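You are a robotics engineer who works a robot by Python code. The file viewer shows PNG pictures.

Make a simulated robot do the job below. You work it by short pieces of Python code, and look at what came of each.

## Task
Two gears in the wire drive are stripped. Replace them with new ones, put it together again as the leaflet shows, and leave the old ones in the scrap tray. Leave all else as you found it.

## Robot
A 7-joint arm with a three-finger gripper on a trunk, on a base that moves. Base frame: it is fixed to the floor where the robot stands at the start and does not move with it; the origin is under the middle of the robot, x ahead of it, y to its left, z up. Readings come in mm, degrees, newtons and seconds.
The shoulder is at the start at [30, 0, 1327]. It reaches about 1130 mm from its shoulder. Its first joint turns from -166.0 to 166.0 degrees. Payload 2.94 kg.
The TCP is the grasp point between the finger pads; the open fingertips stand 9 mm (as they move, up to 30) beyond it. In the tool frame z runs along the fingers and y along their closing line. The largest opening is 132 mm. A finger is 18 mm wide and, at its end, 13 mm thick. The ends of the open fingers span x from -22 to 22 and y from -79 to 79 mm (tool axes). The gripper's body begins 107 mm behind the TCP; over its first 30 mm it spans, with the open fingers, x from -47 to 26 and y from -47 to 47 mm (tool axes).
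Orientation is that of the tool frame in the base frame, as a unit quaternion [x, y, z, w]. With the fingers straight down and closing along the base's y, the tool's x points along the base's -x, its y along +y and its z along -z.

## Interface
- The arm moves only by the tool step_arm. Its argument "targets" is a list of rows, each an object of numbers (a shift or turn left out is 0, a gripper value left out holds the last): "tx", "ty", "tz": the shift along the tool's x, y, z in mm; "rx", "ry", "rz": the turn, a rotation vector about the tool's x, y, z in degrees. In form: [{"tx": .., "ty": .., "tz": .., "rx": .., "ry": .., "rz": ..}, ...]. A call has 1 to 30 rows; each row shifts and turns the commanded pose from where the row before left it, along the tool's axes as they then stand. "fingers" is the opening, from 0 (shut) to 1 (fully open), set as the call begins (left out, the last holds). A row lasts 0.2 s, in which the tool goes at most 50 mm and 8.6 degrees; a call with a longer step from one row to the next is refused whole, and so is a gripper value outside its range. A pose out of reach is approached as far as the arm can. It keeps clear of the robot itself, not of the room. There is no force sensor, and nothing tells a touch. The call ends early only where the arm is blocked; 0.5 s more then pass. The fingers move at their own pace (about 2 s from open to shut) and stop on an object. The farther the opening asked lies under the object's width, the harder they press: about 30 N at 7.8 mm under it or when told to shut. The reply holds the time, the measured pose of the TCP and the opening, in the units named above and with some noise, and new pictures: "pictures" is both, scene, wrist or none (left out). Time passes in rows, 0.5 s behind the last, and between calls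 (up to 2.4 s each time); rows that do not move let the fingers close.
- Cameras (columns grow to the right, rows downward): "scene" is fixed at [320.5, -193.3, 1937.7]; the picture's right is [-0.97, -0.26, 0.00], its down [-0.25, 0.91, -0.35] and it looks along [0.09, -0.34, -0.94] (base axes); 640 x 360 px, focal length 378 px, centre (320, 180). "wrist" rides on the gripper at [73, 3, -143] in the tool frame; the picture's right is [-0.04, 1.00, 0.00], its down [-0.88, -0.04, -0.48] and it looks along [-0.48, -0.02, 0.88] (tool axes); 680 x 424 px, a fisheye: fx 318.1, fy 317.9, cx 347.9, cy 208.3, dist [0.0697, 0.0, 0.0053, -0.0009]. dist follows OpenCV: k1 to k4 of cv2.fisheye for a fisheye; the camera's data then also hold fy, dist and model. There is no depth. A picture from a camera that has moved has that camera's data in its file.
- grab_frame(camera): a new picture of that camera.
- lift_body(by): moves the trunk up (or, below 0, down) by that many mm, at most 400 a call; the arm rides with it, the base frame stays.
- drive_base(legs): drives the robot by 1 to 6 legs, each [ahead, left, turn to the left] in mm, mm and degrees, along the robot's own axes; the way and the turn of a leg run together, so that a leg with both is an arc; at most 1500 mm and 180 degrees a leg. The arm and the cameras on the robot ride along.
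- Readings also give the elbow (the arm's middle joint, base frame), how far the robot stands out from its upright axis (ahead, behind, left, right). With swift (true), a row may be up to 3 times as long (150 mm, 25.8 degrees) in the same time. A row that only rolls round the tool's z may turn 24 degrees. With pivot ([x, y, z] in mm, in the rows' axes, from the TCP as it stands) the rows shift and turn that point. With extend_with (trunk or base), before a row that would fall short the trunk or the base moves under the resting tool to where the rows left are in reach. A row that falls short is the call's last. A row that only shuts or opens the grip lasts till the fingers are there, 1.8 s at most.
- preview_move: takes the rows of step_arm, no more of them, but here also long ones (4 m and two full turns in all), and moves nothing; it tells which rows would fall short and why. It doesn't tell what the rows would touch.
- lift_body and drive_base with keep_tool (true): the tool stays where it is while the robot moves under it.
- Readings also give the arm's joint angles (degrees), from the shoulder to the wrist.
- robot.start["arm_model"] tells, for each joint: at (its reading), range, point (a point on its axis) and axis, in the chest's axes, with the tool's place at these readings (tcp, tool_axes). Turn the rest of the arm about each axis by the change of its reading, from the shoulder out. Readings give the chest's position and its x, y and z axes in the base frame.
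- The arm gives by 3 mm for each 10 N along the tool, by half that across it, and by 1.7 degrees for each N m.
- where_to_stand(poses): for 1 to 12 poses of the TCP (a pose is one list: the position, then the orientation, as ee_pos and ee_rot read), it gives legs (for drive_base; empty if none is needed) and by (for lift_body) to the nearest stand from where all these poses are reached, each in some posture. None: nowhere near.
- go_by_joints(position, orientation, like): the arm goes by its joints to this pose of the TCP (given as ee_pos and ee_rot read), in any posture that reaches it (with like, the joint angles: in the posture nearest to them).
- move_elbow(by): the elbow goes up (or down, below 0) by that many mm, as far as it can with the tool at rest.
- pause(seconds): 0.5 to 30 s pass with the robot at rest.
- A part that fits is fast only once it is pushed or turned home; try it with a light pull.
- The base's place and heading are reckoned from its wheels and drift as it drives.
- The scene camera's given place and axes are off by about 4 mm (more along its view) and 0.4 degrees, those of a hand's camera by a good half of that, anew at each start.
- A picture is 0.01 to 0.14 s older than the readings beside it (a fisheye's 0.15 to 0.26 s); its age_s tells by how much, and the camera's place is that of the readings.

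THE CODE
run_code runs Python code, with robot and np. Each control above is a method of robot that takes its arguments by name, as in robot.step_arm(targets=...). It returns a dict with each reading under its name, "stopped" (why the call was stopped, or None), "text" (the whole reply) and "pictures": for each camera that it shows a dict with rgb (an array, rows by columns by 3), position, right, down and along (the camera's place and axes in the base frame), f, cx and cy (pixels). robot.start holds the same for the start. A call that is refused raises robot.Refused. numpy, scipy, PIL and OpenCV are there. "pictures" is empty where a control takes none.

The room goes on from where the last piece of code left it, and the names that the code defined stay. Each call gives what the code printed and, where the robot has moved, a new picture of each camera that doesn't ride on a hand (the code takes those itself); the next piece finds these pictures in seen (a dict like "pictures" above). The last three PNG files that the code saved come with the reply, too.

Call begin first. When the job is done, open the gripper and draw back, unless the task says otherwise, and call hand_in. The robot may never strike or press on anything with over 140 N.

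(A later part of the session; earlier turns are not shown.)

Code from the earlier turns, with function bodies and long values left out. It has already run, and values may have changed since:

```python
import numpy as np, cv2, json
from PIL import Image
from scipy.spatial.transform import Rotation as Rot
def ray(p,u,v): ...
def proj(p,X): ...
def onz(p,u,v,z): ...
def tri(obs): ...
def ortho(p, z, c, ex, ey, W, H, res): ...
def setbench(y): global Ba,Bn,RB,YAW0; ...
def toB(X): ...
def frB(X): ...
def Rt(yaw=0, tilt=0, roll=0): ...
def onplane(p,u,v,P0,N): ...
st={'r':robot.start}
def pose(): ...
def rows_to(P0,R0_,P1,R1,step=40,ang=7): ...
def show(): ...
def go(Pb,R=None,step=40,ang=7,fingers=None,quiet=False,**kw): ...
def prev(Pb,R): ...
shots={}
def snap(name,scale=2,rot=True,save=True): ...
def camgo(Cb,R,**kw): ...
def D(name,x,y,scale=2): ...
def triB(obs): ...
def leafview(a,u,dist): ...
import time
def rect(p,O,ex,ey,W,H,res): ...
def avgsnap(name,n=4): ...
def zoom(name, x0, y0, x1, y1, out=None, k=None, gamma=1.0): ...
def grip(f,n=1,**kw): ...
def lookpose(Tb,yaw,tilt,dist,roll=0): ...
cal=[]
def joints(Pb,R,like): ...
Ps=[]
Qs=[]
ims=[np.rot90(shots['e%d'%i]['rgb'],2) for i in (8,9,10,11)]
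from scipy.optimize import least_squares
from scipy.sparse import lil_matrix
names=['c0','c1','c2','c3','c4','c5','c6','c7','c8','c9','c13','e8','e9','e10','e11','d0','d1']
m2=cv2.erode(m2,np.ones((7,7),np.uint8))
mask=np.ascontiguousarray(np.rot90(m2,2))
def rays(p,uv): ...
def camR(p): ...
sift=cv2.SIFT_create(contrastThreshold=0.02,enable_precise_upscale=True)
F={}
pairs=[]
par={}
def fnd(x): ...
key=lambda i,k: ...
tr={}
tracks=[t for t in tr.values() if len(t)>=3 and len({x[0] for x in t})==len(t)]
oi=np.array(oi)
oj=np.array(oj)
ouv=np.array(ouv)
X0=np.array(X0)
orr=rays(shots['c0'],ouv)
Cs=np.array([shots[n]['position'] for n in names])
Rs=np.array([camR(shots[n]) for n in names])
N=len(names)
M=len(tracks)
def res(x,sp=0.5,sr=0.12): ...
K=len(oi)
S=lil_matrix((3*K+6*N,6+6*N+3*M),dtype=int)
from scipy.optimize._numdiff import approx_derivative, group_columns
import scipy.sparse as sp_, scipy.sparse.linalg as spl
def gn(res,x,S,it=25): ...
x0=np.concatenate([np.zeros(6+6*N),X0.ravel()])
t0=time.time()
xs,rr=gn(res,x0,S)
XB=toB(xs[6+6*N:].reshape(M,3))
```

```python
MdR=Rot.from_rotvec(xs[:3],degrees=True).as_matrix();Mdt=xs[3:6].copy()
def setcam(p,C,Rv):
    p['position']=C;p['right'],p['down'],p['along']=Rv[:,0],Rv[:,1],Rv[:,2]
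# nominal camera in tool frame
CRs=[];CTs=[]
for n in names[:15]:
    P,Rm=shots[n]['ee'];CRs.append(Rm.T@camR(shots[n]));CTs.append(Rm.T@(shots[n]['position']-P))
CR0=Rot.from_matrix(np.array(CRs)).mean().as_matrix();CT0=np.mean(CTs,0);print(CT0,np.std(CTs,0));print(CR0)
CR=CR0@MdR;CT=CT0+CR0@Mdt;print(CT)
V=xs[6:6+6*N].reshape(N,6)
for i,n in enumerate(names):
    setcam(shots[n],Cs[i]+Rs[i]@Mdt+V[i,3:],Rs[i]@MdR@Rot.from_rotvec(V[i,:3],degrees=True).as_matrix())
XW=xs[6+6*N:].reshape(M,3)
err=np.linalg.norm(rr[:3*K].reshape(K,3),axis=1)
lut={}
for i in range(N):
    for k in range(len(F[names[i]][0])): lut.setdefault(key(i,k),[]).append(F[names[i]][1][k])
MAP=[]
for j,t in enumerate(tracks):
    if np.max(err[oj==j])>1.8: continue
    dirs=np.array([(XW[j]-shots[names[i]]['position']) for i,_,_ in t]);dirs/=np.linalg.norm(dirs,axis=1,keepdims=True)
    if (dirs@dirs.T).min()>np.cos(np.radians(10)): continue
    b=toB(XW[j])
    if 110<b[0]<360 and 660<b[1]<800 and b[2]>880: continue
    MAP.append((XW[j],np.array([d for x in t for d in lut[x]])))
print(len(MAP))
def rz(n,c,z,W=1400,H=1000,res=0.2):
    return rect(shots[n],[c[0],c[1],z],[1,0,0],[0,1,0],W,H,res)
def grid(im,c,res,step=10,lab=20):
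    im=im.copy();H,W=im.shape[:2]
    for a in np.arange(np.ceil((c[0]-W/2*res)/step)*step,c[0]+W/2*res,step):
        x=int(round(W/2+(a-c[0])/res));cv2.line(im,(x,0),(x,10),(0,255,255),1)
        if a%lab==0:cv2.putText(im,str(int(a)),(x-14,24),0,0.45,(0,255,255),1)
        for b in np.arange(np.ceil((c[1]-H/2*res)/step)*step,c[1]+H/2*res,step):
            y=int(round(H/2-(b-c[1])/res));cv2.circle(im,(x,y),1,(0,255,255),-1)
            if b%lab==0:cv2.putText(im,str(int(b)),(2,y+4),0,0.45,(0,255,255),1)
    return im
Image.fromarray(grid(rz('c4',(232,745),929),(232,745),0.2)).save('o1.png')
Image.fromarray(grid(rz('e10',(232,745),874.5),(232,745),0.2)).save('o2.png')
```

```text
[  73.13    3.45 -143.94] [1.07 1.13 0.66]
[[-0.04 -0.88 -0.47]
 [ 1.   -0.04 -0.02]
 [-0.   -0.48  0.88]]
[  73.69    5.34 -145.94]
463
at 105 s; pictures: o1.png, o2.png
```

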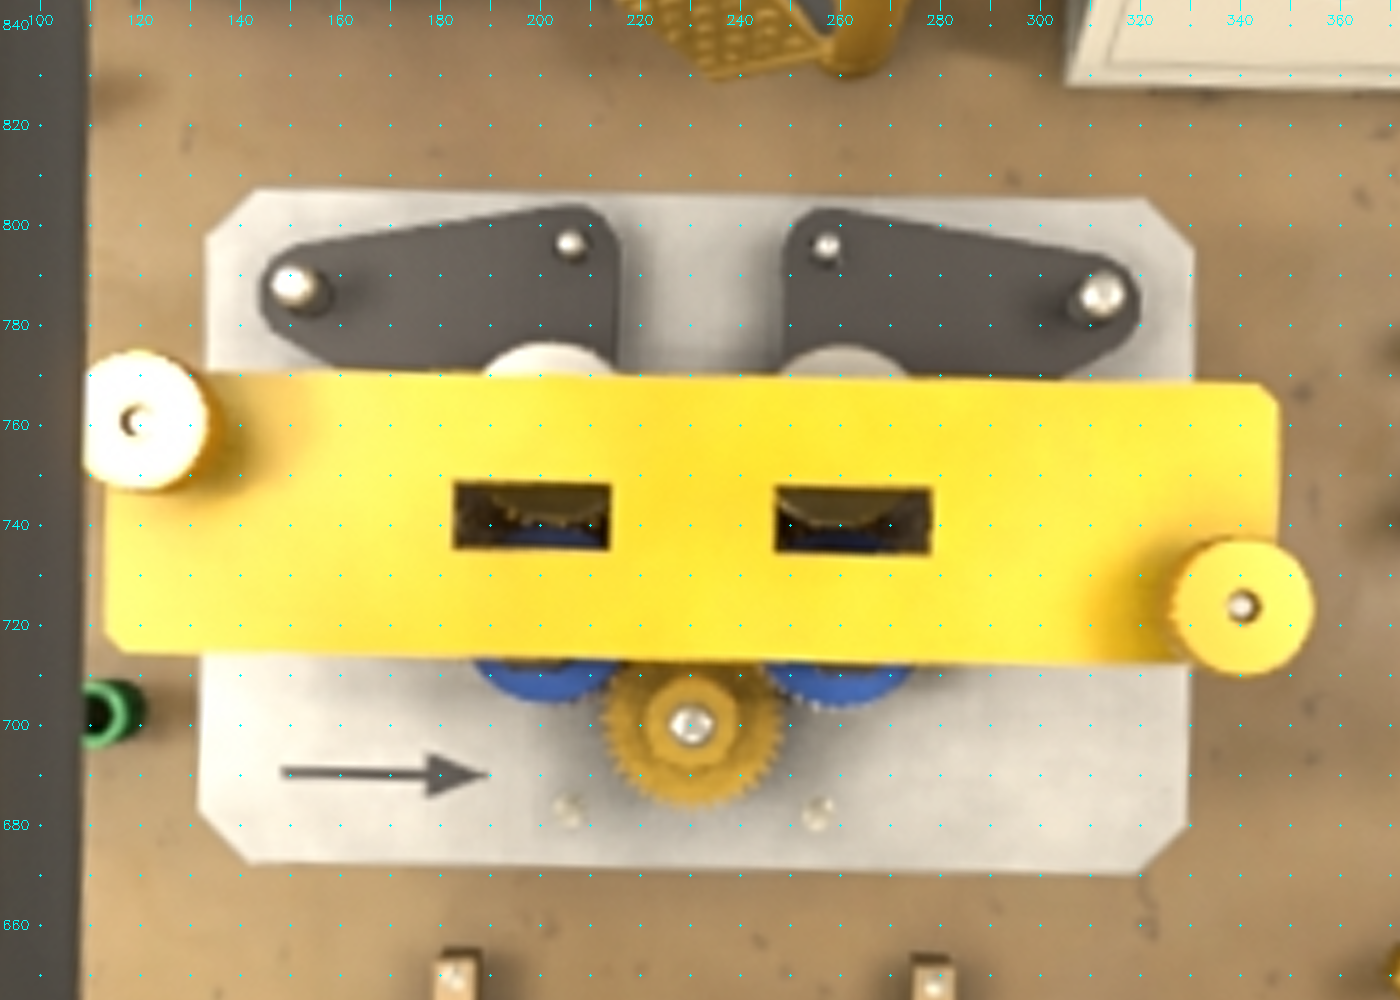

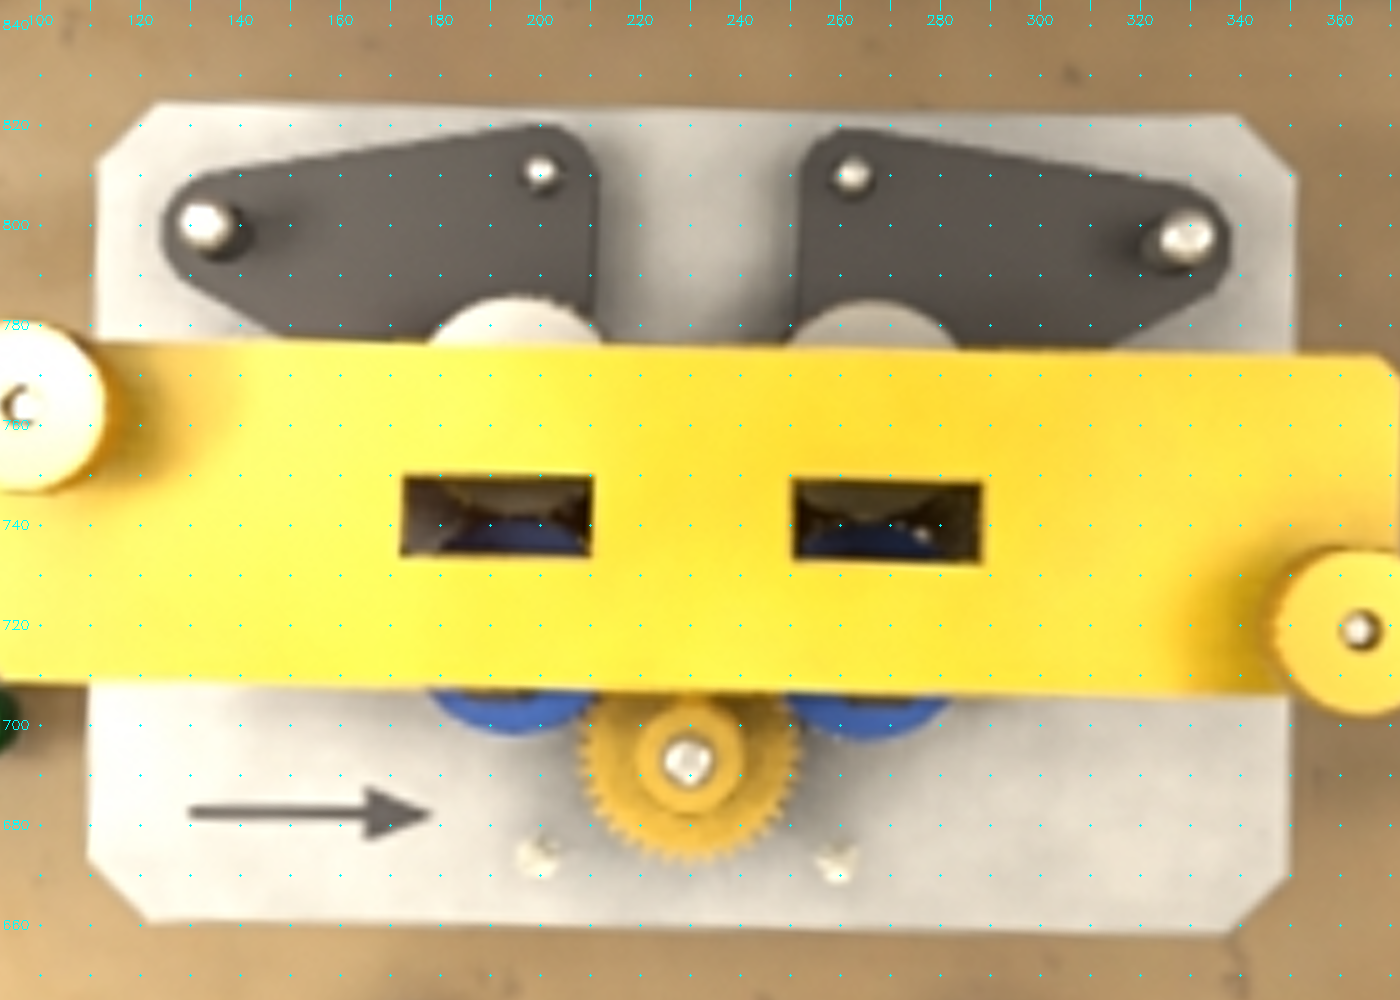

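```python
ORG=np.array([230.3,741.4,0])@RB.T
setbench(-20.9)
def toB(X): return (np.asarray(X,float)-ORG)@RB
def frB(X): return np.asarray(X,float)@RB.T+ORG
def feats(p,mk=None):
    g=cv2.cvtColor(p['rgb'],cv2.COLOR_RGB2GRAY)
    kp,de=sift.detectAndCompute(g,mask if mk is None else mk)
    ok=[i for i,k in enumerate(kp) if k.size<12]
    uv=np.array([kp[i].pt for i in ok]);de=de[ok];de=np.sqrt(de/de.sum(1,keepdims=True))
    return uv,de
def locate(p,verbose=False):
    uv,de=feats(p);rr_=rays(p,uv);p['feat']=(uv,de)
    C0=np.array(p['position']);R0_=camR(p)
    XM=np.array([m[0] for m in MAP]);pr=proj(p,XM)
    A=[];Bq=[]
    for j in range(len(MAP)):
        if not(0<pr[j,0]<680 and 0<pr[j,1]<424):continue
        c=np.where(np.linalg.norm(uv-pr[j],axis=1)<8)[0]
        if len(c)==0:continue
        dd=np.sqrt(np.maximum(2-2*(de[c]@MAP[j][1].T).max(1),0));k=np.argmin(dd)
        if dd[k]<0.48:A.append(j);Bq.append(c[k])
    p['nm']=len(A)
    if len(A)<6: p['sd']=9;return p
    X=XM[A];o=rr_[Bq]
    def f(x,s):
        Rv=R0_@Rot.from_rotvec(x[:3],degrees=True).as_matrix();d=(X-C0-x[3:])@Rv;d/=np.linalg.norm(d,axis=1,keepdims=True)
        e=(d-o)*318/s;n=np.linalg.norm(e,axis=1,keepdims=True);e=e*np.sqrt(np.log1p(n**2/2)*2)/np.maximum(n,1e-9)
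        return np.concatenate([e.ravel(),x[:3]/0.15,x[3:]/0.8])
    x=np.zeros(6)
    for s_ in (1.5,0.7,0.35):
        so=least_squares(f,x,args=(s_,));x=so.x
    e=np.linalg.norm(so.fun[:-6].reshape(-1,3),axis=1);p['nin']=int((e<1.8).sum())
    cov=np.linalg.inv(so.jac.T@so.jac);p['sd']=float(np.sqrt(np.trace(cov[3:,3:])))
    setcam(p,C0+x[3:],R0_@Rot.from_rotvec(x[:3],degrees=True).as_matrix());p['corr']=x
    return p
def toolof(p):
    Rm=camR(p)@CR.T;return p['position']-Rm@CT,Rm
def look(name=None,n=3,loc=True,save=False,quiet=False):
    ps=[robot.grab_frame(camera='wrist')['pictures']['wrist'] for i in range(n)]
    p=dict(ps[-1]);p['rgb']=np.mean([q['rgb'].astype(np.float32) for q in ps],0).round().astype(np.uint8)
    for k in ('position','right','down','along'):p[k]=np.mean([q[k] for q in ps],0)
    Rn=camR(p);setcam(p,p['position']+Rn@Mdt,Rn@MdR)
    if loc: locate(p)
    P,Rm=toolof(p);p['tool']=(P,Rm);p['cmd']=(CMD['P'].copy(),CMD['R'].copy());p['width']=st['r']['width']
    if not quiet: print('look',name,'tool',toB(P),'-cmd',(P-CMD['P'])@RB,Rot.from_matrix(Rm@CMD['R'].T).as_rotvec(degrees=True)@RB,'n',p.get('nm'),p.get('nin'),'sd %.2f'%p.get('sd',9))
    if name:
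        shots[name]=p
        if save: Image.fromarray(p['rgb']).rotate(180).resize((1360,848),Image.LANCZOS).save(name+'.png')
    shots['_']=p
    return p
CMD={}
def sync():
    CMD['P'],CMD['R']=pose()
class Short(Exception):pass
def go(Pb=None,R=None,step=40,ang=7,fingers=None,quiet=False,tol=4,hold=0,**kw):
    P0,Rc=CMD['P'],CMD['R']
    if R is None: R=Rc
    P1=P0 if Pb is None else frB(Pb)
    rows=rows_to(P0,Rc,P1,R,step,ang)+[dict(tx=0)]*hold
    for i in range(0,len(rows),30):
        a=dict(targets=rows[i:i+30]);a.update(kw)
        if fingers is not None:a['fingers']=fingers
        r=robot.step_arm(**a);st['r']=r
        if r['stopped'] or 'short' in r['text']:
            print('STOPPED',r['text']);sync();show();raise Short()
    CMD['P']=np.array(P1,float);CMD['R']=R.copy()
    P,Rn=pose();e=(P-P1)@RB;er=Rot.from_matrix(Rn@R.T).as_rotvec(degrees=True)@RB
    if not quiet: print('go',toB(P1),'err',e,er,'w',r['width'],'j',r['joint angles'][4:],'t',r['clock'])
    if np.linalg.norm(e)>tol or np.linalg.norm(er)>2.5:
        print('OFF',e,er,r['text']);raise Short()
    return r
def cmdB(): return toB(CMD['P'])
def wait(t=0.5): st['r']=robot.pause(seconds=t)
sync()
go([0,-20,1020],Rt(0,0));wait();look()
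for k in range(3):
    go([-40,-50,1050]);wait();look()
    go([0,-20,1020]);wait();look()
    go([30,10,1010]);wait();look()
    go([0,-20,1020]);wait();look()
```

```text
go [  -0.  -20. 1020.] err [ 0.35  1.32 -1.1 ] [ 0.23  0.04 -0.08] w 131.9 j [0.2, 41.8, 3.7] t 110.0
look None tool [  -0.25  -19.56 1018.56] -cmd [-0.25  0.44 -1.44] [0.03 0.11 0.12] n 179 168 sd 0.22
go [ -40.  -50. 1050.] err [-0.98 -0.62  1.2 ] [ 0.11  0.02 -0.08] w 131.9 j [0.2, 44.1, 8.5] t 111.9
look None tool [ -40.66  -50.64 1050.14] -cmd [-0.66 -0.64  0.14] [0.05 0.11 0.09] n 147 131 sd 0.28
go [  -0.  -20. 1020.] err [ 0.21  3.09 -0.4 ] [ 0.    0.   -0.08] w 131.9 j [0.2, 42.0, 3.5] t 114.0
look None tool [  -0.28  -18.68 1018.59] -cmd [-0.28  1.32 -1.41] [0.04 0.11 0.08] n 181 168 sd 0.22
go [  30.   10. 1010.] err [-1.    1.42 -1.6 ] [-0.02  0.11 -0.08] w 131.9 j [0.3, 42.9, 0.2] t 115.5
look None tool [  29.79   11.35 1008.66] -cmd [-0.21  1.35 -1.34] [0.   0.13 0.07] n 171 155 sd 0.23
go [  -0.  -20. 1020.] err [1.37 1.17 0.6 ] [ 0.    0.   -0.08] w 131.9 j [0.2, 42.0, 3.6] t 117.6
look None tool [   0.05  -20.18 1019.7 ] -cmd [ 0.05 -0.18 -0.3 ] [0.04 0.1  0.08] n 184 166 sd 0.23
go [ -40.  -50. 1050.] err [-0.11  2.17 -0.7 ] [ 0.13 -0.09  0.03] w 131.7 j [0.1, 44.1, 8.5] t 119.1
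look None tool [ -40.24  -51.3  1049.64] -cmd [-0.24 -1.3  -0.36] [0.07 0.1  0.09] n 157 138 sd 0.28
go [  -0.  -20. 1020.] err [ 0.57 -0.95 -1.  ] [-0.18  0.32  0.03] w 131.9 j [0.5, 42.1, 3.3] t 120.5
look None tool [  -0.36  -21.12 1019.03] -cmd [-0.36 -1.12 -0.97] [-0.01  0.12  0.07] n 179 166 sd 0.23
go [  30.   10. 1010.] err [ 0.54  0.73 -0.9 ] [-0.11 -0.02  0.05] w 131.9 j [0.2, 42.9, 0.3] t 122.4
look None tool [  29.85   10.48 1008.63] -cmd [-0.15  0.48 -1.37] [0.02 0.12 0.07] n 169 156 sd 0.23
go [  -0.  -20. 1020.] err [ 0.62 -0.51  0.4 ] [0.   0.   0.05] w 131.9 j [0.2, 42.1, 3.5] t 124.5
look None tool [   1.01  -20.24 1019.98] -cmd [ 1.01 -0.24 -0.02] [0.02 0.12 0.08] n 176 162 sd 0.23
go [ -40.  -50. 1050.] err [ 0.45 -0.72 -0.5 ] [ 0.02 -0.11  0.17] w 131.4 j [0.1, 44.1, 8.5] t 126.0
look None tool [ -39.24  -51.44 1049.47] -cmd [ 0.76 -1.44 -0.53] [0.06 0.1  0.09] n 152 135 sd 0.28
go [  -0.  -20. 1020.] err [-1.1   2.59 -1.9 ] [-0.11 -0.02  0.05] w 132.2 j [0.2, 42.2, 3.6] t 128.0
look None tool [  -0.28  -18.74 1018.65] -cmd [-0.28  1.26 -1.35] [0.05 0.12 0.08] n 181 169 sd 0.22
go [  30.   10. 1010.] err [-0.48  1.73 -0.8 ] [0.   0.   0.05] w 132.2 j [0.3, 42.9, 0.3] t 130.1
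look None tool [  29.76   10.49 1008.41] -cmd [-0.24  0.49 -1.59] [0.02 0.12 0.07] n 173 155 sd 0.23
go [  -0.  -20. 1020.] err [-0.5 -0.4 -0.2] [0.   0.   0.05] w 132.2 j [0.2, 42.2, 3.6] t 132.0
look None tool [  -0.41  -20.3  1019.33] -cmd [-0.41 -0.3  -0.67] [0.04 0.11 0.07] n 180 162 sd 0.23
at 133 s; pictures: scene
```

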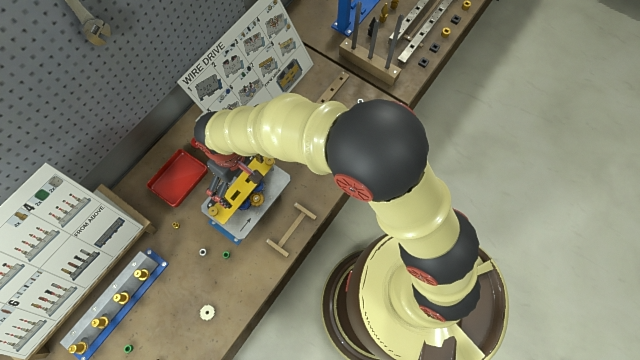

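```python
def toolcam(p):
    q=dict(p);setcam(q,CT.copy(),CR);return q
def rectT(p,O,ex,ey,W,H,res):
    q=toolcam(p)
    uu,vv=np.meshgrid((np.arange(W)-W/2)*res,(H/2-np.arange(H))*res)
    X=np.array(O)+uu[...,None]*np.array(ex)+vv[...,None]*np.array(ey)
    m=proj(q,X).astype(np.float32)
    return cv2.remap(p['rgb'],m[...,0],m[...,1],cv2.INTER_CUBIC)
def gam(im,g): return (255*(im/255.)**g).astype(np.uint8)
rowsI=[]
for nm in ('c0','f60','f40','f30','f20'):
    ims=[]
    for x,y0 in ((22,40),(9,-40)):
        im=gam(rectT(shots[nm],[x,y0,15],[0,-1,0],[0,0,-1],640,280,0.125),0.6).copy()
        for y in range(y0-40,y0+41,5):
            for z in range(0,35,5):
                u=int(320-(y-y0)/0.125);v=int(140+(z-15)/0.125);cv2.circle(im,(u,v),1,(0,255,255),-1)
                if y%10==0:cv2.putText(im,str(y),(u-8,12),0,0.4,(0,255,255),1)
                cv2.putText(im,str(z),(2,v+4),0,0.4,(0,255,255),1)
        ims.append(im)
    rowsI.append(np.hstack(ims))
Image.fromarray(np.vstack(rowsI)).save('fing.png')
```

```text
at 133 s; pictures: fing.png
```

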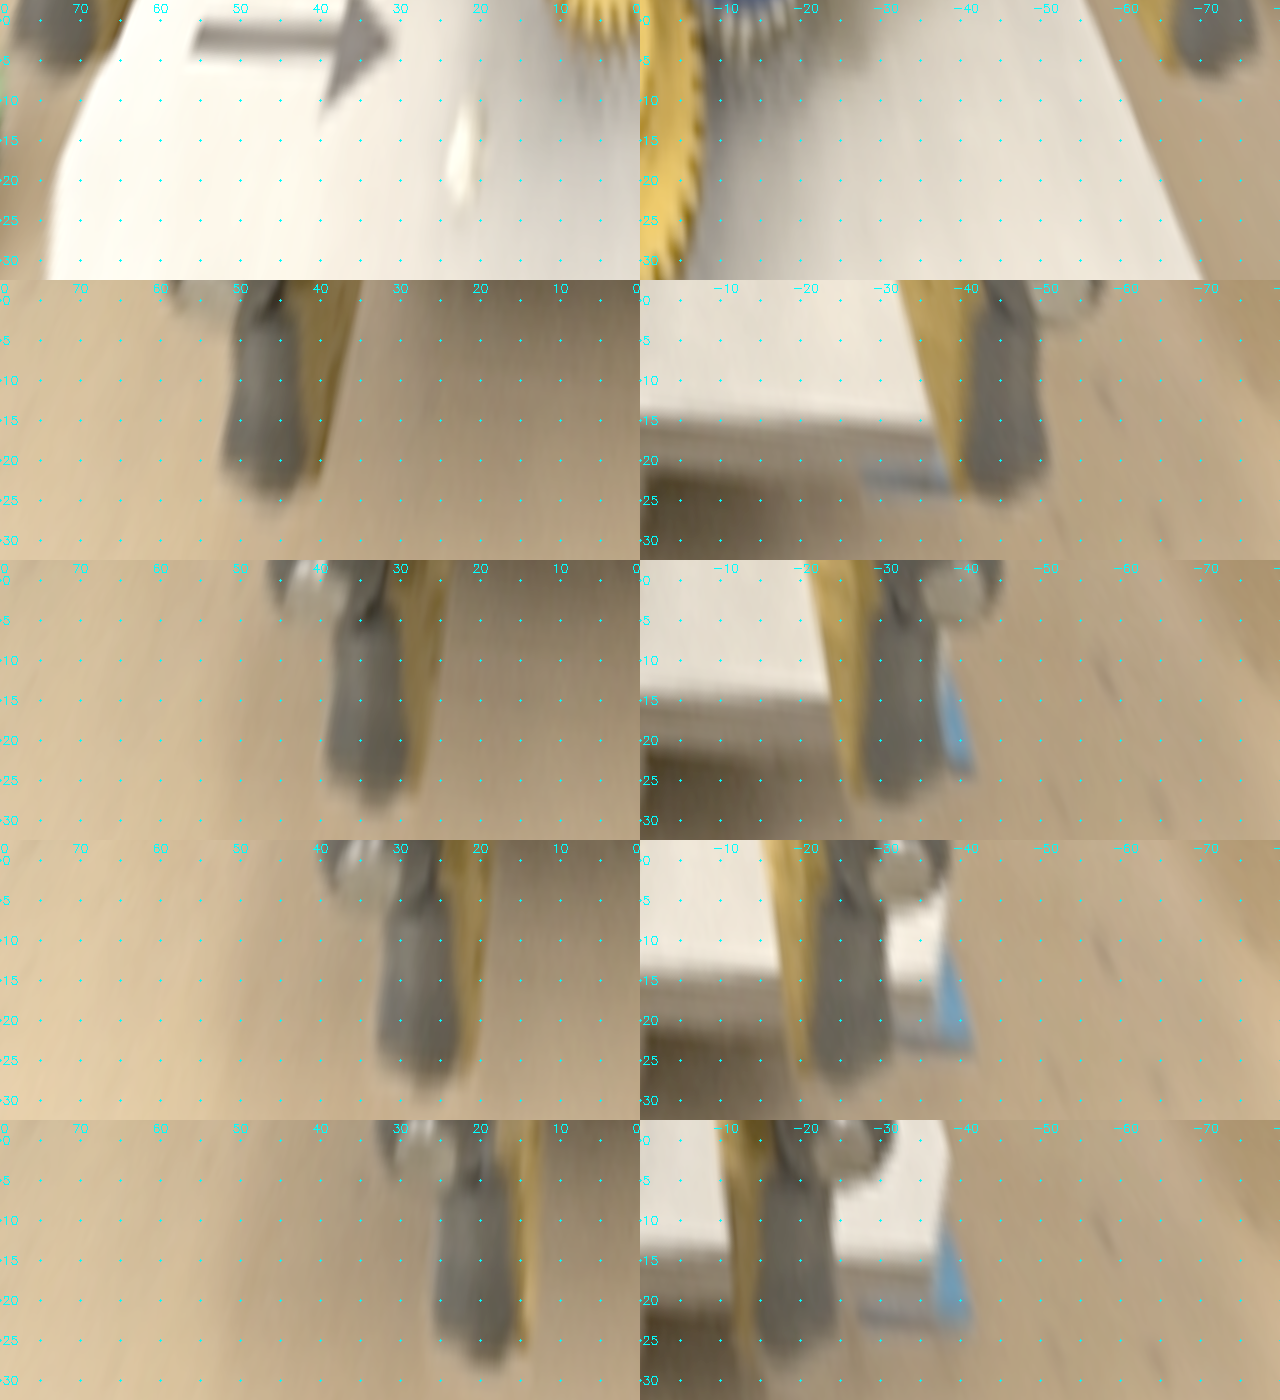

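```python
go([105,-30,995],Rt(0,0));wait();look('n0',save=True)
go([105,-50,985],Rt(0,25));wait();look('n1',save=False)
def side(n,c,W=700,H=500,res=0.1,ex=(1,0,0)):
    return rect(shots[n],c,ex,[0,0,1],W,H,res)
def gside(n,c,W=700,H=500,res=0.1,ex=(1,0,0),g=1):
    k=0 if abs(ex[0])>0.5 else 1
    return grid(gam(side(n,c,W,H,res,ex),g),(c[k],c[2]),res,5,10)
def gtop(n,c,z,W=700,H=500,res=0.1,g=1):
    return grid(gam(rz(n,c,z,W,H,res),g),c,res,5,10)
Image.fromarray(np.vstack([np.hstack([gtop('n0',(105,-17),944),gtop('n1',(105,-17),944)]),np.hstack([gside('n1',(105,-30,935)),gtop('c3',(105,-17),944)])])).save('o1.png')
```

```text
go [105. -30. 995.] err [-0.1   0.18 -0.9 ] [-0.02  0.11  0.17] w 132.2 j [0.5, 38.8, -8.2] t 133.7
look n0 tool [105.55 -30.63 994.  ] -cmd [ 0.55 -0.63 -1.  ] [0.02 0.14 0.08] n 147 128 sd 0.28
go [105. -50. 985.] err [-0.17  0.46 -0.7 ] [-0.41  0.32 -0.02] w 131.6 j [46.5, 5.9, -55.3] t 135.8
look n1 tool [104.93 -50.14 984.79] -cmd [-0.07 -0.14 -0.21] [-0.19  0.14 -0.13] n 191 167 sd 0.27
at 136 s; pictures: scene, n0.png, o1.png
```

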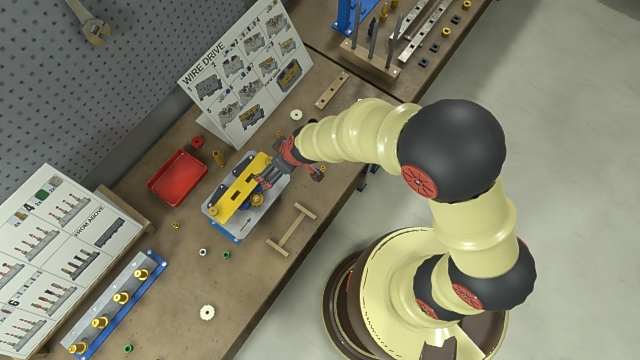

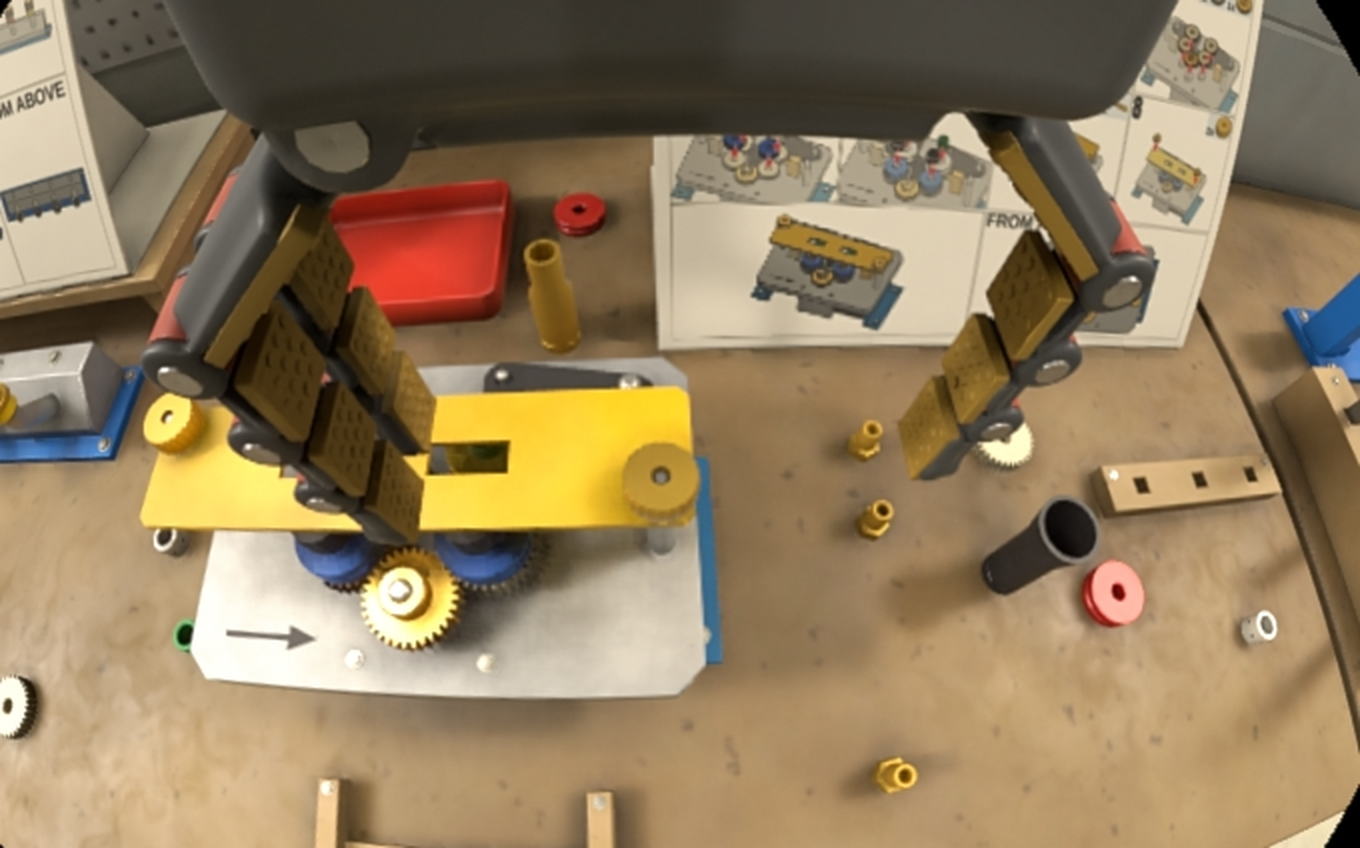

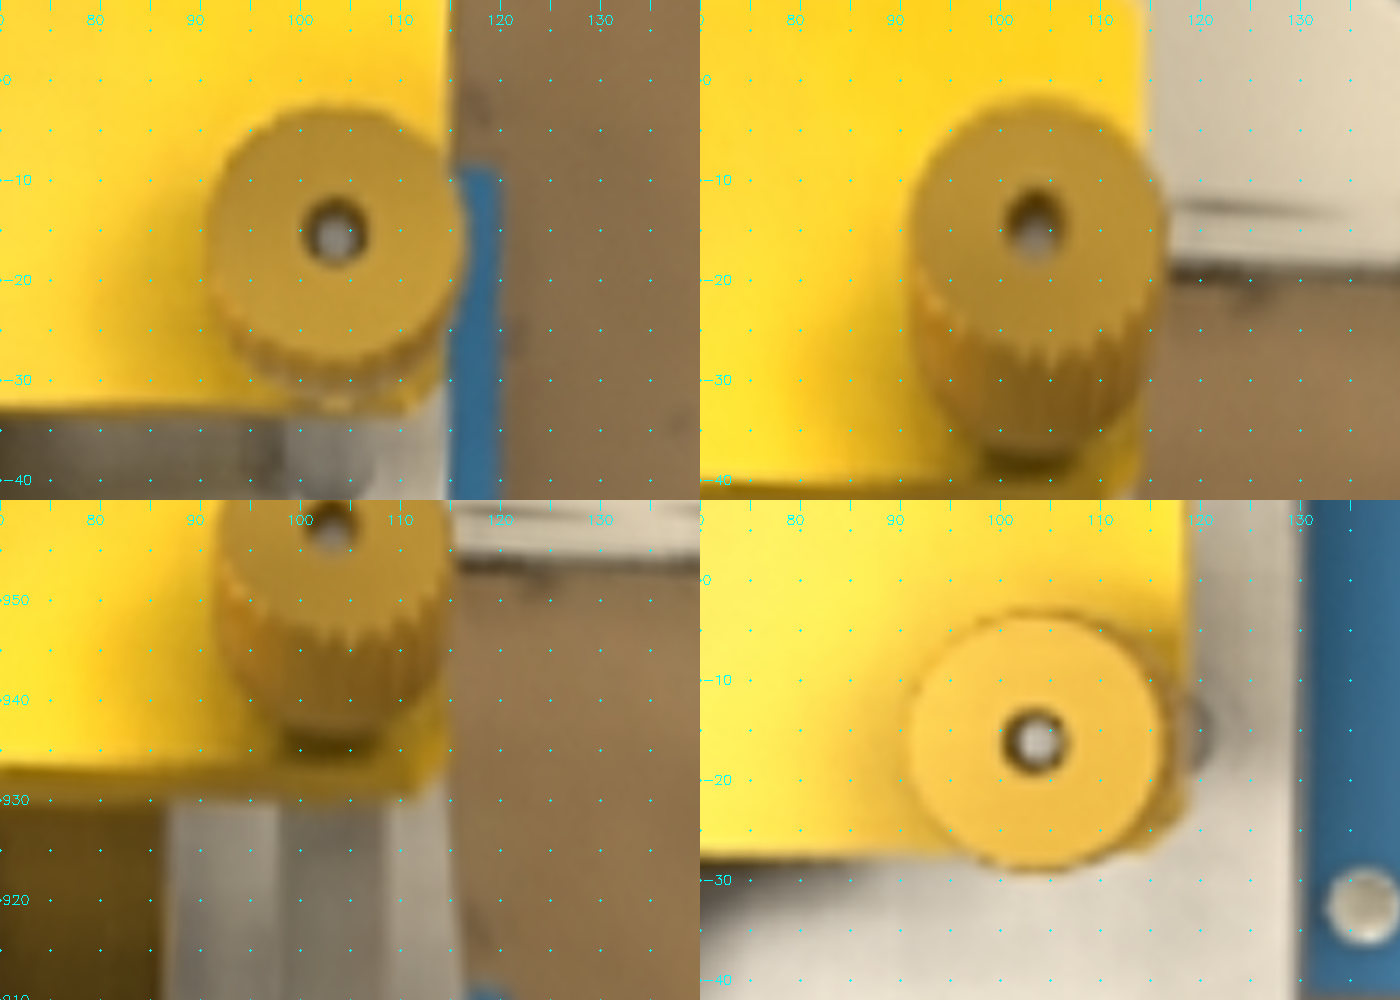

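```python
from scipy.ndimage import map_coordinates, gaussian_filter
from scipy.optimize import minimize
def O(n,a,b,z):
    p=shots[n];u,v=proj(p,frB([a,b,z]));return (p,u,v)
def labimg(p):
    if 'lab' not in p:
        L=cv2.cvtColor(gam(p['rgb'],0.75),cv2.COLOR_RGB2LAB).astype(np.float32)
        p['lab']=[gaussian_filter(L[...,c],0.4) for c in range(3)]
    return p['lab']
def samp(p,X):
    m=proj(p,frB(X));L=labimg(p)
    return np.stack([map_coordinates(L[c],[m[...,1],m[...,0]],order=1,mode='nearest') for c in range(3)],-1)
def edgepts(p,c,r,angs,span=1.5):
    rs=np.arange(-span-0.4,span+0.41,0.1)
    th=np.radians(angs)[:,None];X=np.stack([c[0]+(r+rs)*np.cos(th),c[1]+(r+rs)*np.sin(th),c[2]+0*(rs*th)],-1)
    v=samp(p,X);g=np.linalg.norm(v[:,8:]-v[:,:-8],axis=-1);g=gaussian_filter(g,(1.0,1.5));k=g.argmax(1);ok=(k>0)&(k<g.shape[1]-1)
    rr=r+rs[4:-4][k];Y=np.stack([c[0]+rr*np.cos(th[:,0]),c[1]+rr*np.sin(th[:,0]),c[2]+0*rr],-1)
    return frB(Y[ok]),g.max(1)[ok]
def fitcirc(views,c,r,fixz=False,fixr=False,span=1.5,arcs=None,quiet=False):
    c=np.array(c,float)
    for it in range(3):
        obs=[]
        for n in views:
            p=shots[n];cb=toB(p['position']);az=np.degrees(np.arctan2(cb[1]-c[1],cb[0]-c[0]))
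            angs=np.arange(0,360,5.) if arcs is None else np.concatenate([az+np.arange(a,b,5.) for a,b in arcs])
            Y,g=edgepts(p,c,r,angs,span if it==0 else max(0.8,span*0.6))
            d=toB(Y)-cb;obs.append((cb,d,np.minimum(1,g/12)))
        def f(x):
            z=c[2] if fixz else x[2];rr=r if fixr else x[3];o=[]
            for cb,d,w in obs:
                Q=cb+d*((z-cb[2])/d[:,2])[:,None];o.append(w*(np.hypot(Q[:,0]-x[0],Q[:,1]-x[1])-rr))
            return np.concatenate(o+[[1e-3*(x[2]-c[2]),1e-3*(x[3]-r)]])
        so=least_squares(f,[*c,r],loss='cauchy',f_scale=0.2);c=so.x[:3].copy();r=so.x[3]
    if not quiet: print('circle',c,'r %.2f'%r,'med %.2f'%np.median(np.abs(so.fun)),len(so.fun))
    return c,r
fitcirc(['n0','n1','c3','c4','e10','c5'],[103.6,-16.1,945.3],13)
fitcirc(['n0','n1','c3','c4','e10','c5'],[103.6,-16.1,945.3],3.2,span=1)
fitcirc(['e9','c4','e10','e11','c3'],[-104,16.1,945.3],13,span=2)
fitcirc(['e9','c4','e10','e11','c3'],[-104,16.1,945.3],3.2,span=1.5)
CMD['R']=Rot.from_rotvec(RB@np.array([0.03,0.12,0.08]),degrees=True).as_matrix()@CMD['R'];CMD['P']=CMD['P']+[0,0,-0.7]
def grip(wmm,t=0.6):
    r=robot.step_arm(targets=[dict(tx=0)],fingers=float(np.clip(wmm/132,0,1)));st['r']=r
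    if t: wait(t)
    print('grip',wmm,'->',st['r']['width']);return st['r']['width']
go([104,-16,1000],Rt(0,0));grip(44)
look('n2',save=True)
```

```text
circle [103.91 -16.16 945.45] r 12.68 med 0.20 398
circle [103.77 -16.05 945.41] r 3.29 med 0.10 400
circle [-103.3    16.11  945.3 ] r 12.79 med 0.27 331
circle [-103.39   16.15  944.82] r 3.28 med 0.12 307
go [ 104.  -16. 1000.] err [ 1.25  0.13 -0.3 ] [-0.11 -0.02  0.03] w 131.7 j [-0.1, 40.4, -7.3] t 137.8
grip 44 -> 44.1
look n2 tool [103.99 -15.95 999.87] -cmd [-0.01  0.05 -0.13] [-0.05  0.04  0.08] n 119 100 sd 0.30
at 140 s; pictures: scene, n2.png
```

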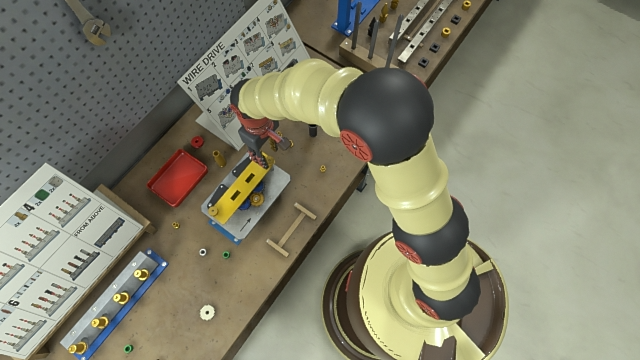

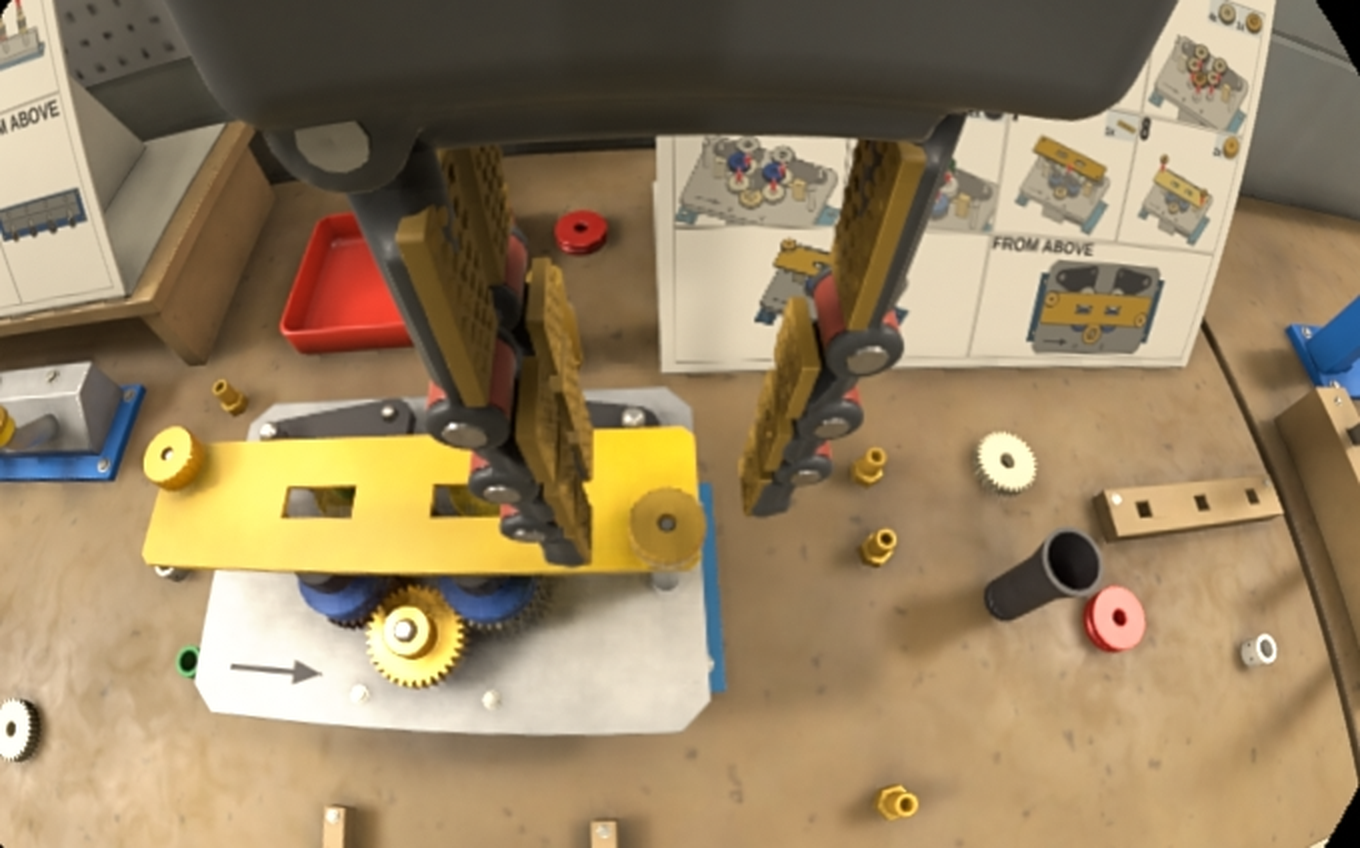

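```python
CT=CT+np.array([0,-0.7,1.0]);print(CT)
def fine(T,tol=0.3,n=4,name=None,axes=(1,1,1),t=0.5):
    T=np.array(T,float)
    for i in range(n):
        wait(t);p=look(name,n=2,quiet=True);e=(T-toB(p['tool'][0]))*np.array(axes)
        print('  fine err',e,'n',p.get('nin'),'sd %.2f'%p['sd'])
        if np.abs(e).max()<tol or i==n-1:break
        if np.abs(e).max()>4: print('large');break
        go(cmdB()+e,quiet=True)
    return p
print(triB([O('c4',-16.2,6.8,929),O('d0',0,0,0)]) if False else '')
def pair(names_,c,z,W=460,H=460,res=0.1,g=1,out='o1'):
    ims=[gtop(n,c,z,W,H,res,g) for n in names_]
    while len(ims)%3: ims.append(np.zeros_like(ims[0]))
    Image.fromarray(np.vstack([np.hstack(ims[i:i+3]) for i in range(0,len(ims),3)])).save(out+'.png')
pair(['c4','n1','d1','c5','e11','c7'],(32,0),931)
NR=np.array([103.8,-16.1]);NL=np.array([-103.4,16.1])
go([*NR,980]);fine([*NR,980])
go(cmdB()+[0,0,-14],step=10);p=fine([*NR,966],name='n3')
def crop(name,out=None,g=0.8): zoom(name,440,250,900,620,out=out or 'crop',k=2.5,gamma=g)
crop('n3')
```

```text
[  73.69    4.64 -144.94]

go [103.8 -16.1 980. ] err [ 0.47  1.67 -0.9 ] [0.   0.   0.03] w 44.1 j [0.1, 37.9, -7.5] t 140.7
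  fine err [ 0.51 -0.05 -1.57] n 85 sd 0.29
  fine err [ 0.15 -0.14  0.34] n 76 sd 0.30
  fine err [-0.13 -0.22  0.1 ] n 86 sd 0.28
go [104.46 -16.3  964.77] err [-0.4   0.72 -0.77] [-0.02  0.11  0.17] w 44.1 j [0.2, 36.0, -7.7] t 143.9
  fine err [-0.84 -0.06  0.85] n 86 sd 0.26
  fine err [ 0.25 -0.39 -0.24] n 81 sd 0.28
  fine err [ 0.74  0.31 -0.51] n 81 sd 0.27
  fine err [-0.32 -0.21  0.28] n 80 sd 0.27
at 147 s; pictures: scene, o1.png, crop.png
```

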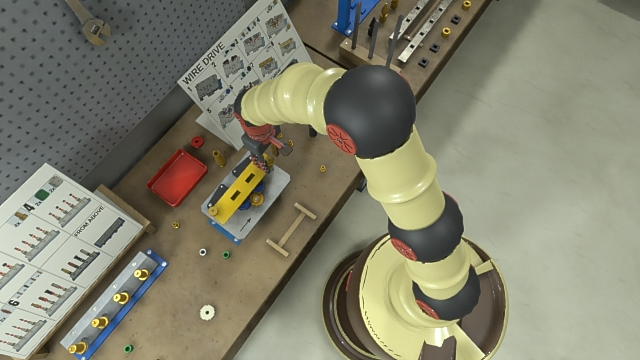

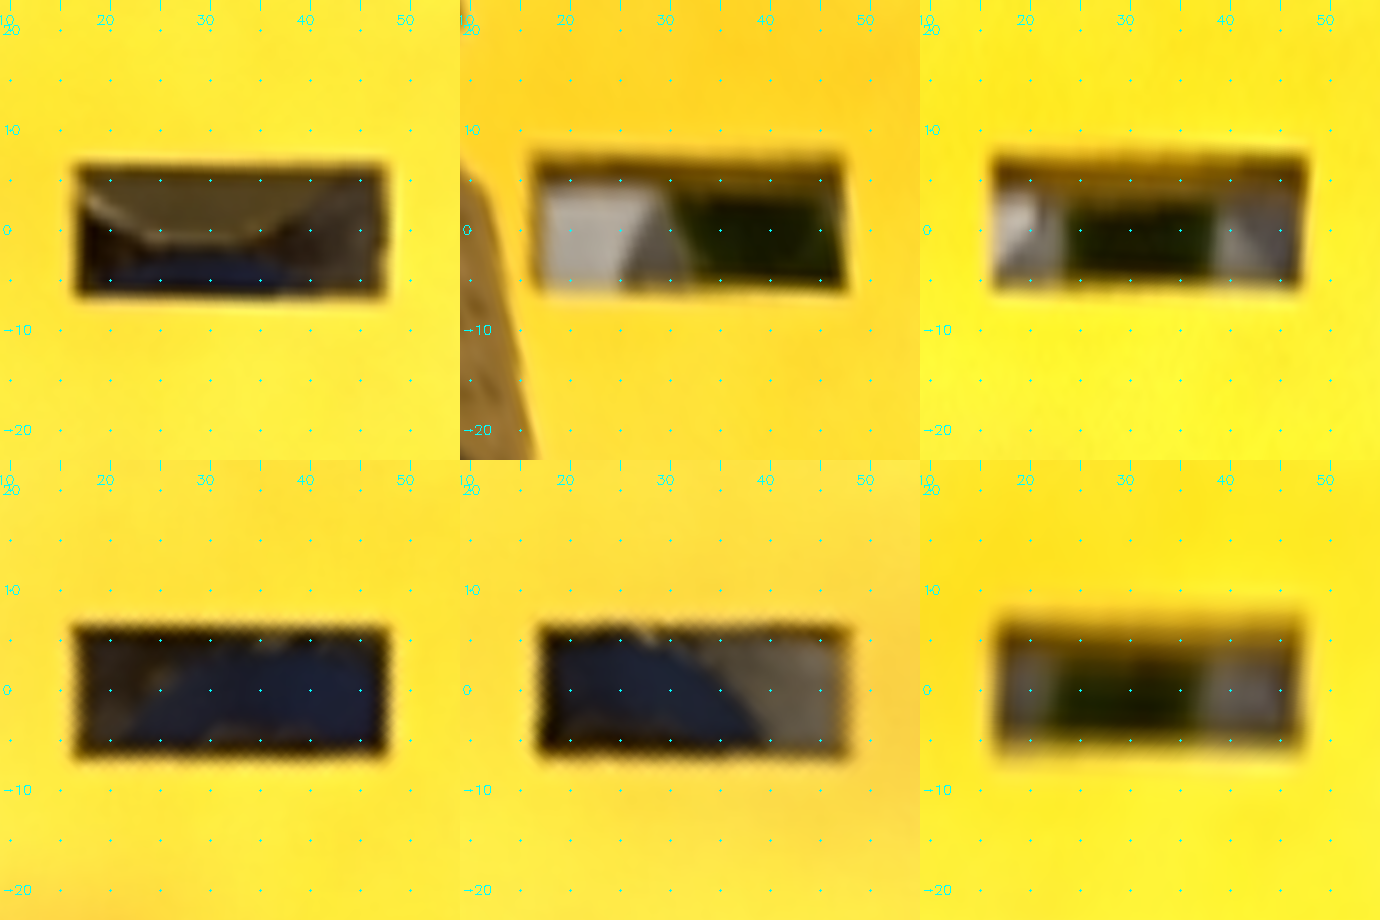

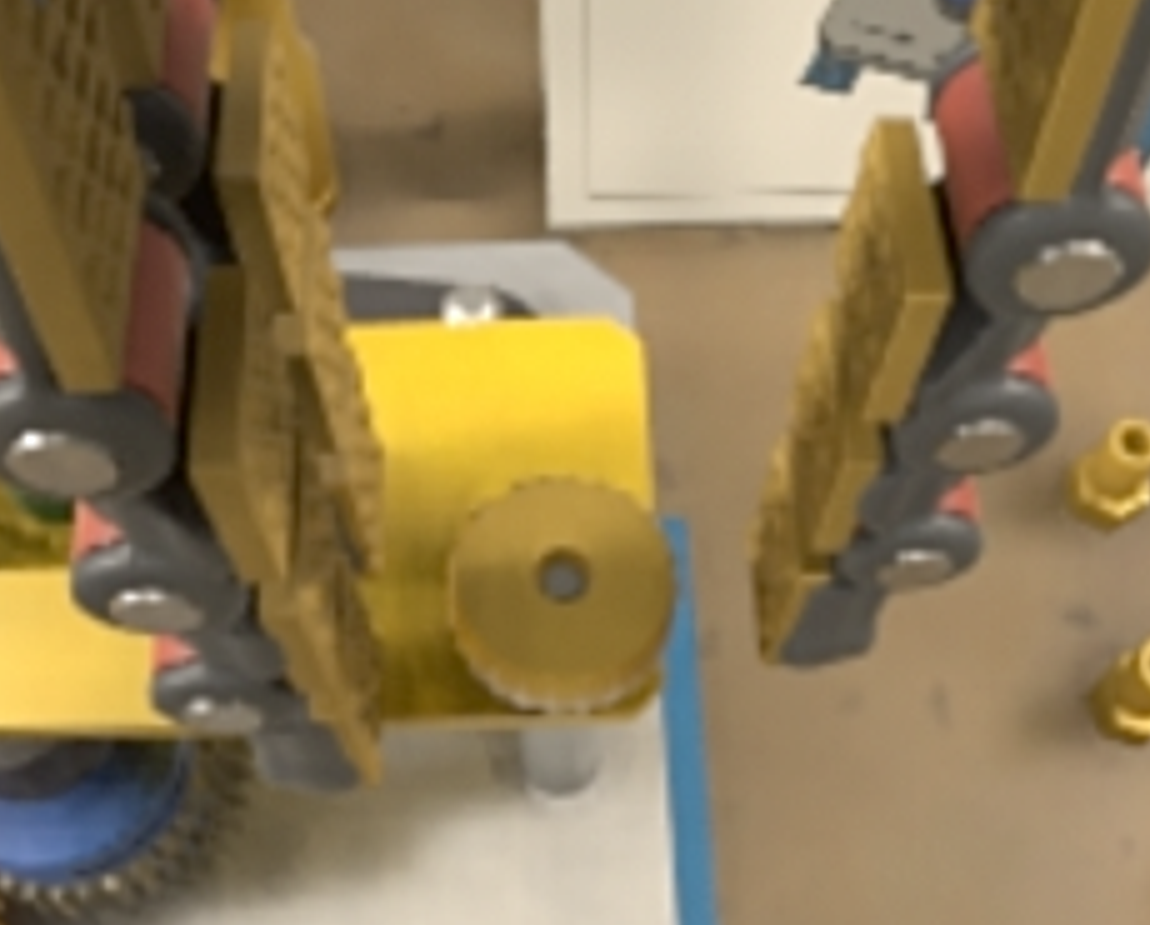

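```python
go(cmdB()+[0,0,-2.0]);wait();look('n4')
grip(22);look('n5')
print(fitcirc(['n5'],[*NR,945.4],3.28,fixz=True))
go(cmdB()+[0,0,3],step=2);wait();look('n6')
print(fitcirc(['n6'],[*NR,945.4],3.28,fixz=True))
def strip(ns,box=(520,380,820,600),k=2.2,g=0.8,out='crop'):
    ims=[]
    for n in ns:
        im=Image.fromarray(gam(shots[n]['rgb'],g)).rotate(180)
        ims.append(np.array(im.resize((int((box[2]-box[0])*k),int((box[3]-box[1])*k)),Image.BICUBIC,box=tuple(b/2 for b in box))))
    if len(ims)>2:
        if len(ims)%2: ims.append(np.zeros_like(ims[0]))
        o=np.vstack([np.hstack(ims[i:i+2]) for i in range(0,len(ims),2)])
    else:o=np.hstack(ims)
    Image.fromarray(o).save(out+'.png')
strip(['n4','n5','n6'])
```

```text
go [104.6  -16.43 962.87] err [0.66 1.1  0.23] [-0.02  0.11  0.17] w 44.1 j [0.2, 35.9, -7.6] t 147.8
look n4 tool [104.37 -15.91 964.04] -cmd [-0.23  0.52  1.17] [-0.07  0.03  0.08] n 94 85 sd 0.27
grip 22 -> 25.7
look n5 tool [104.12 -16.03 964.18] -cmd [-0.48  0.4   1.31] [-0.18  0.11  0.09] n 85 77 sd 0.27
circle [103.48 -15.93 945.4 ] r 3.32 med 0.09 74
(array([103.48, -15.93, 945.4 ]), np.float64(3.324096971870611))
go [104.6  -16.43 965.87] err [ 0.47  1.02 -2.47] [-0.13  0.09  0.17] w 25.7 j [0.3, 36.1, -7.8] t 150.9
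look n6 tool [104.19 -16.03 964.13] -cmd [-0.41  0.4  -1.74] [-0.21  0.13  0.09] n 87 74 sd 0.27
circle [103.57 -15.97 945.4 ] r 3.31 med 0.10 74
(array([103.57, -15.97, 945.4 ]), np.float64(3.3110998291888265))
at 151 s; pictures: scene, crop.png
```

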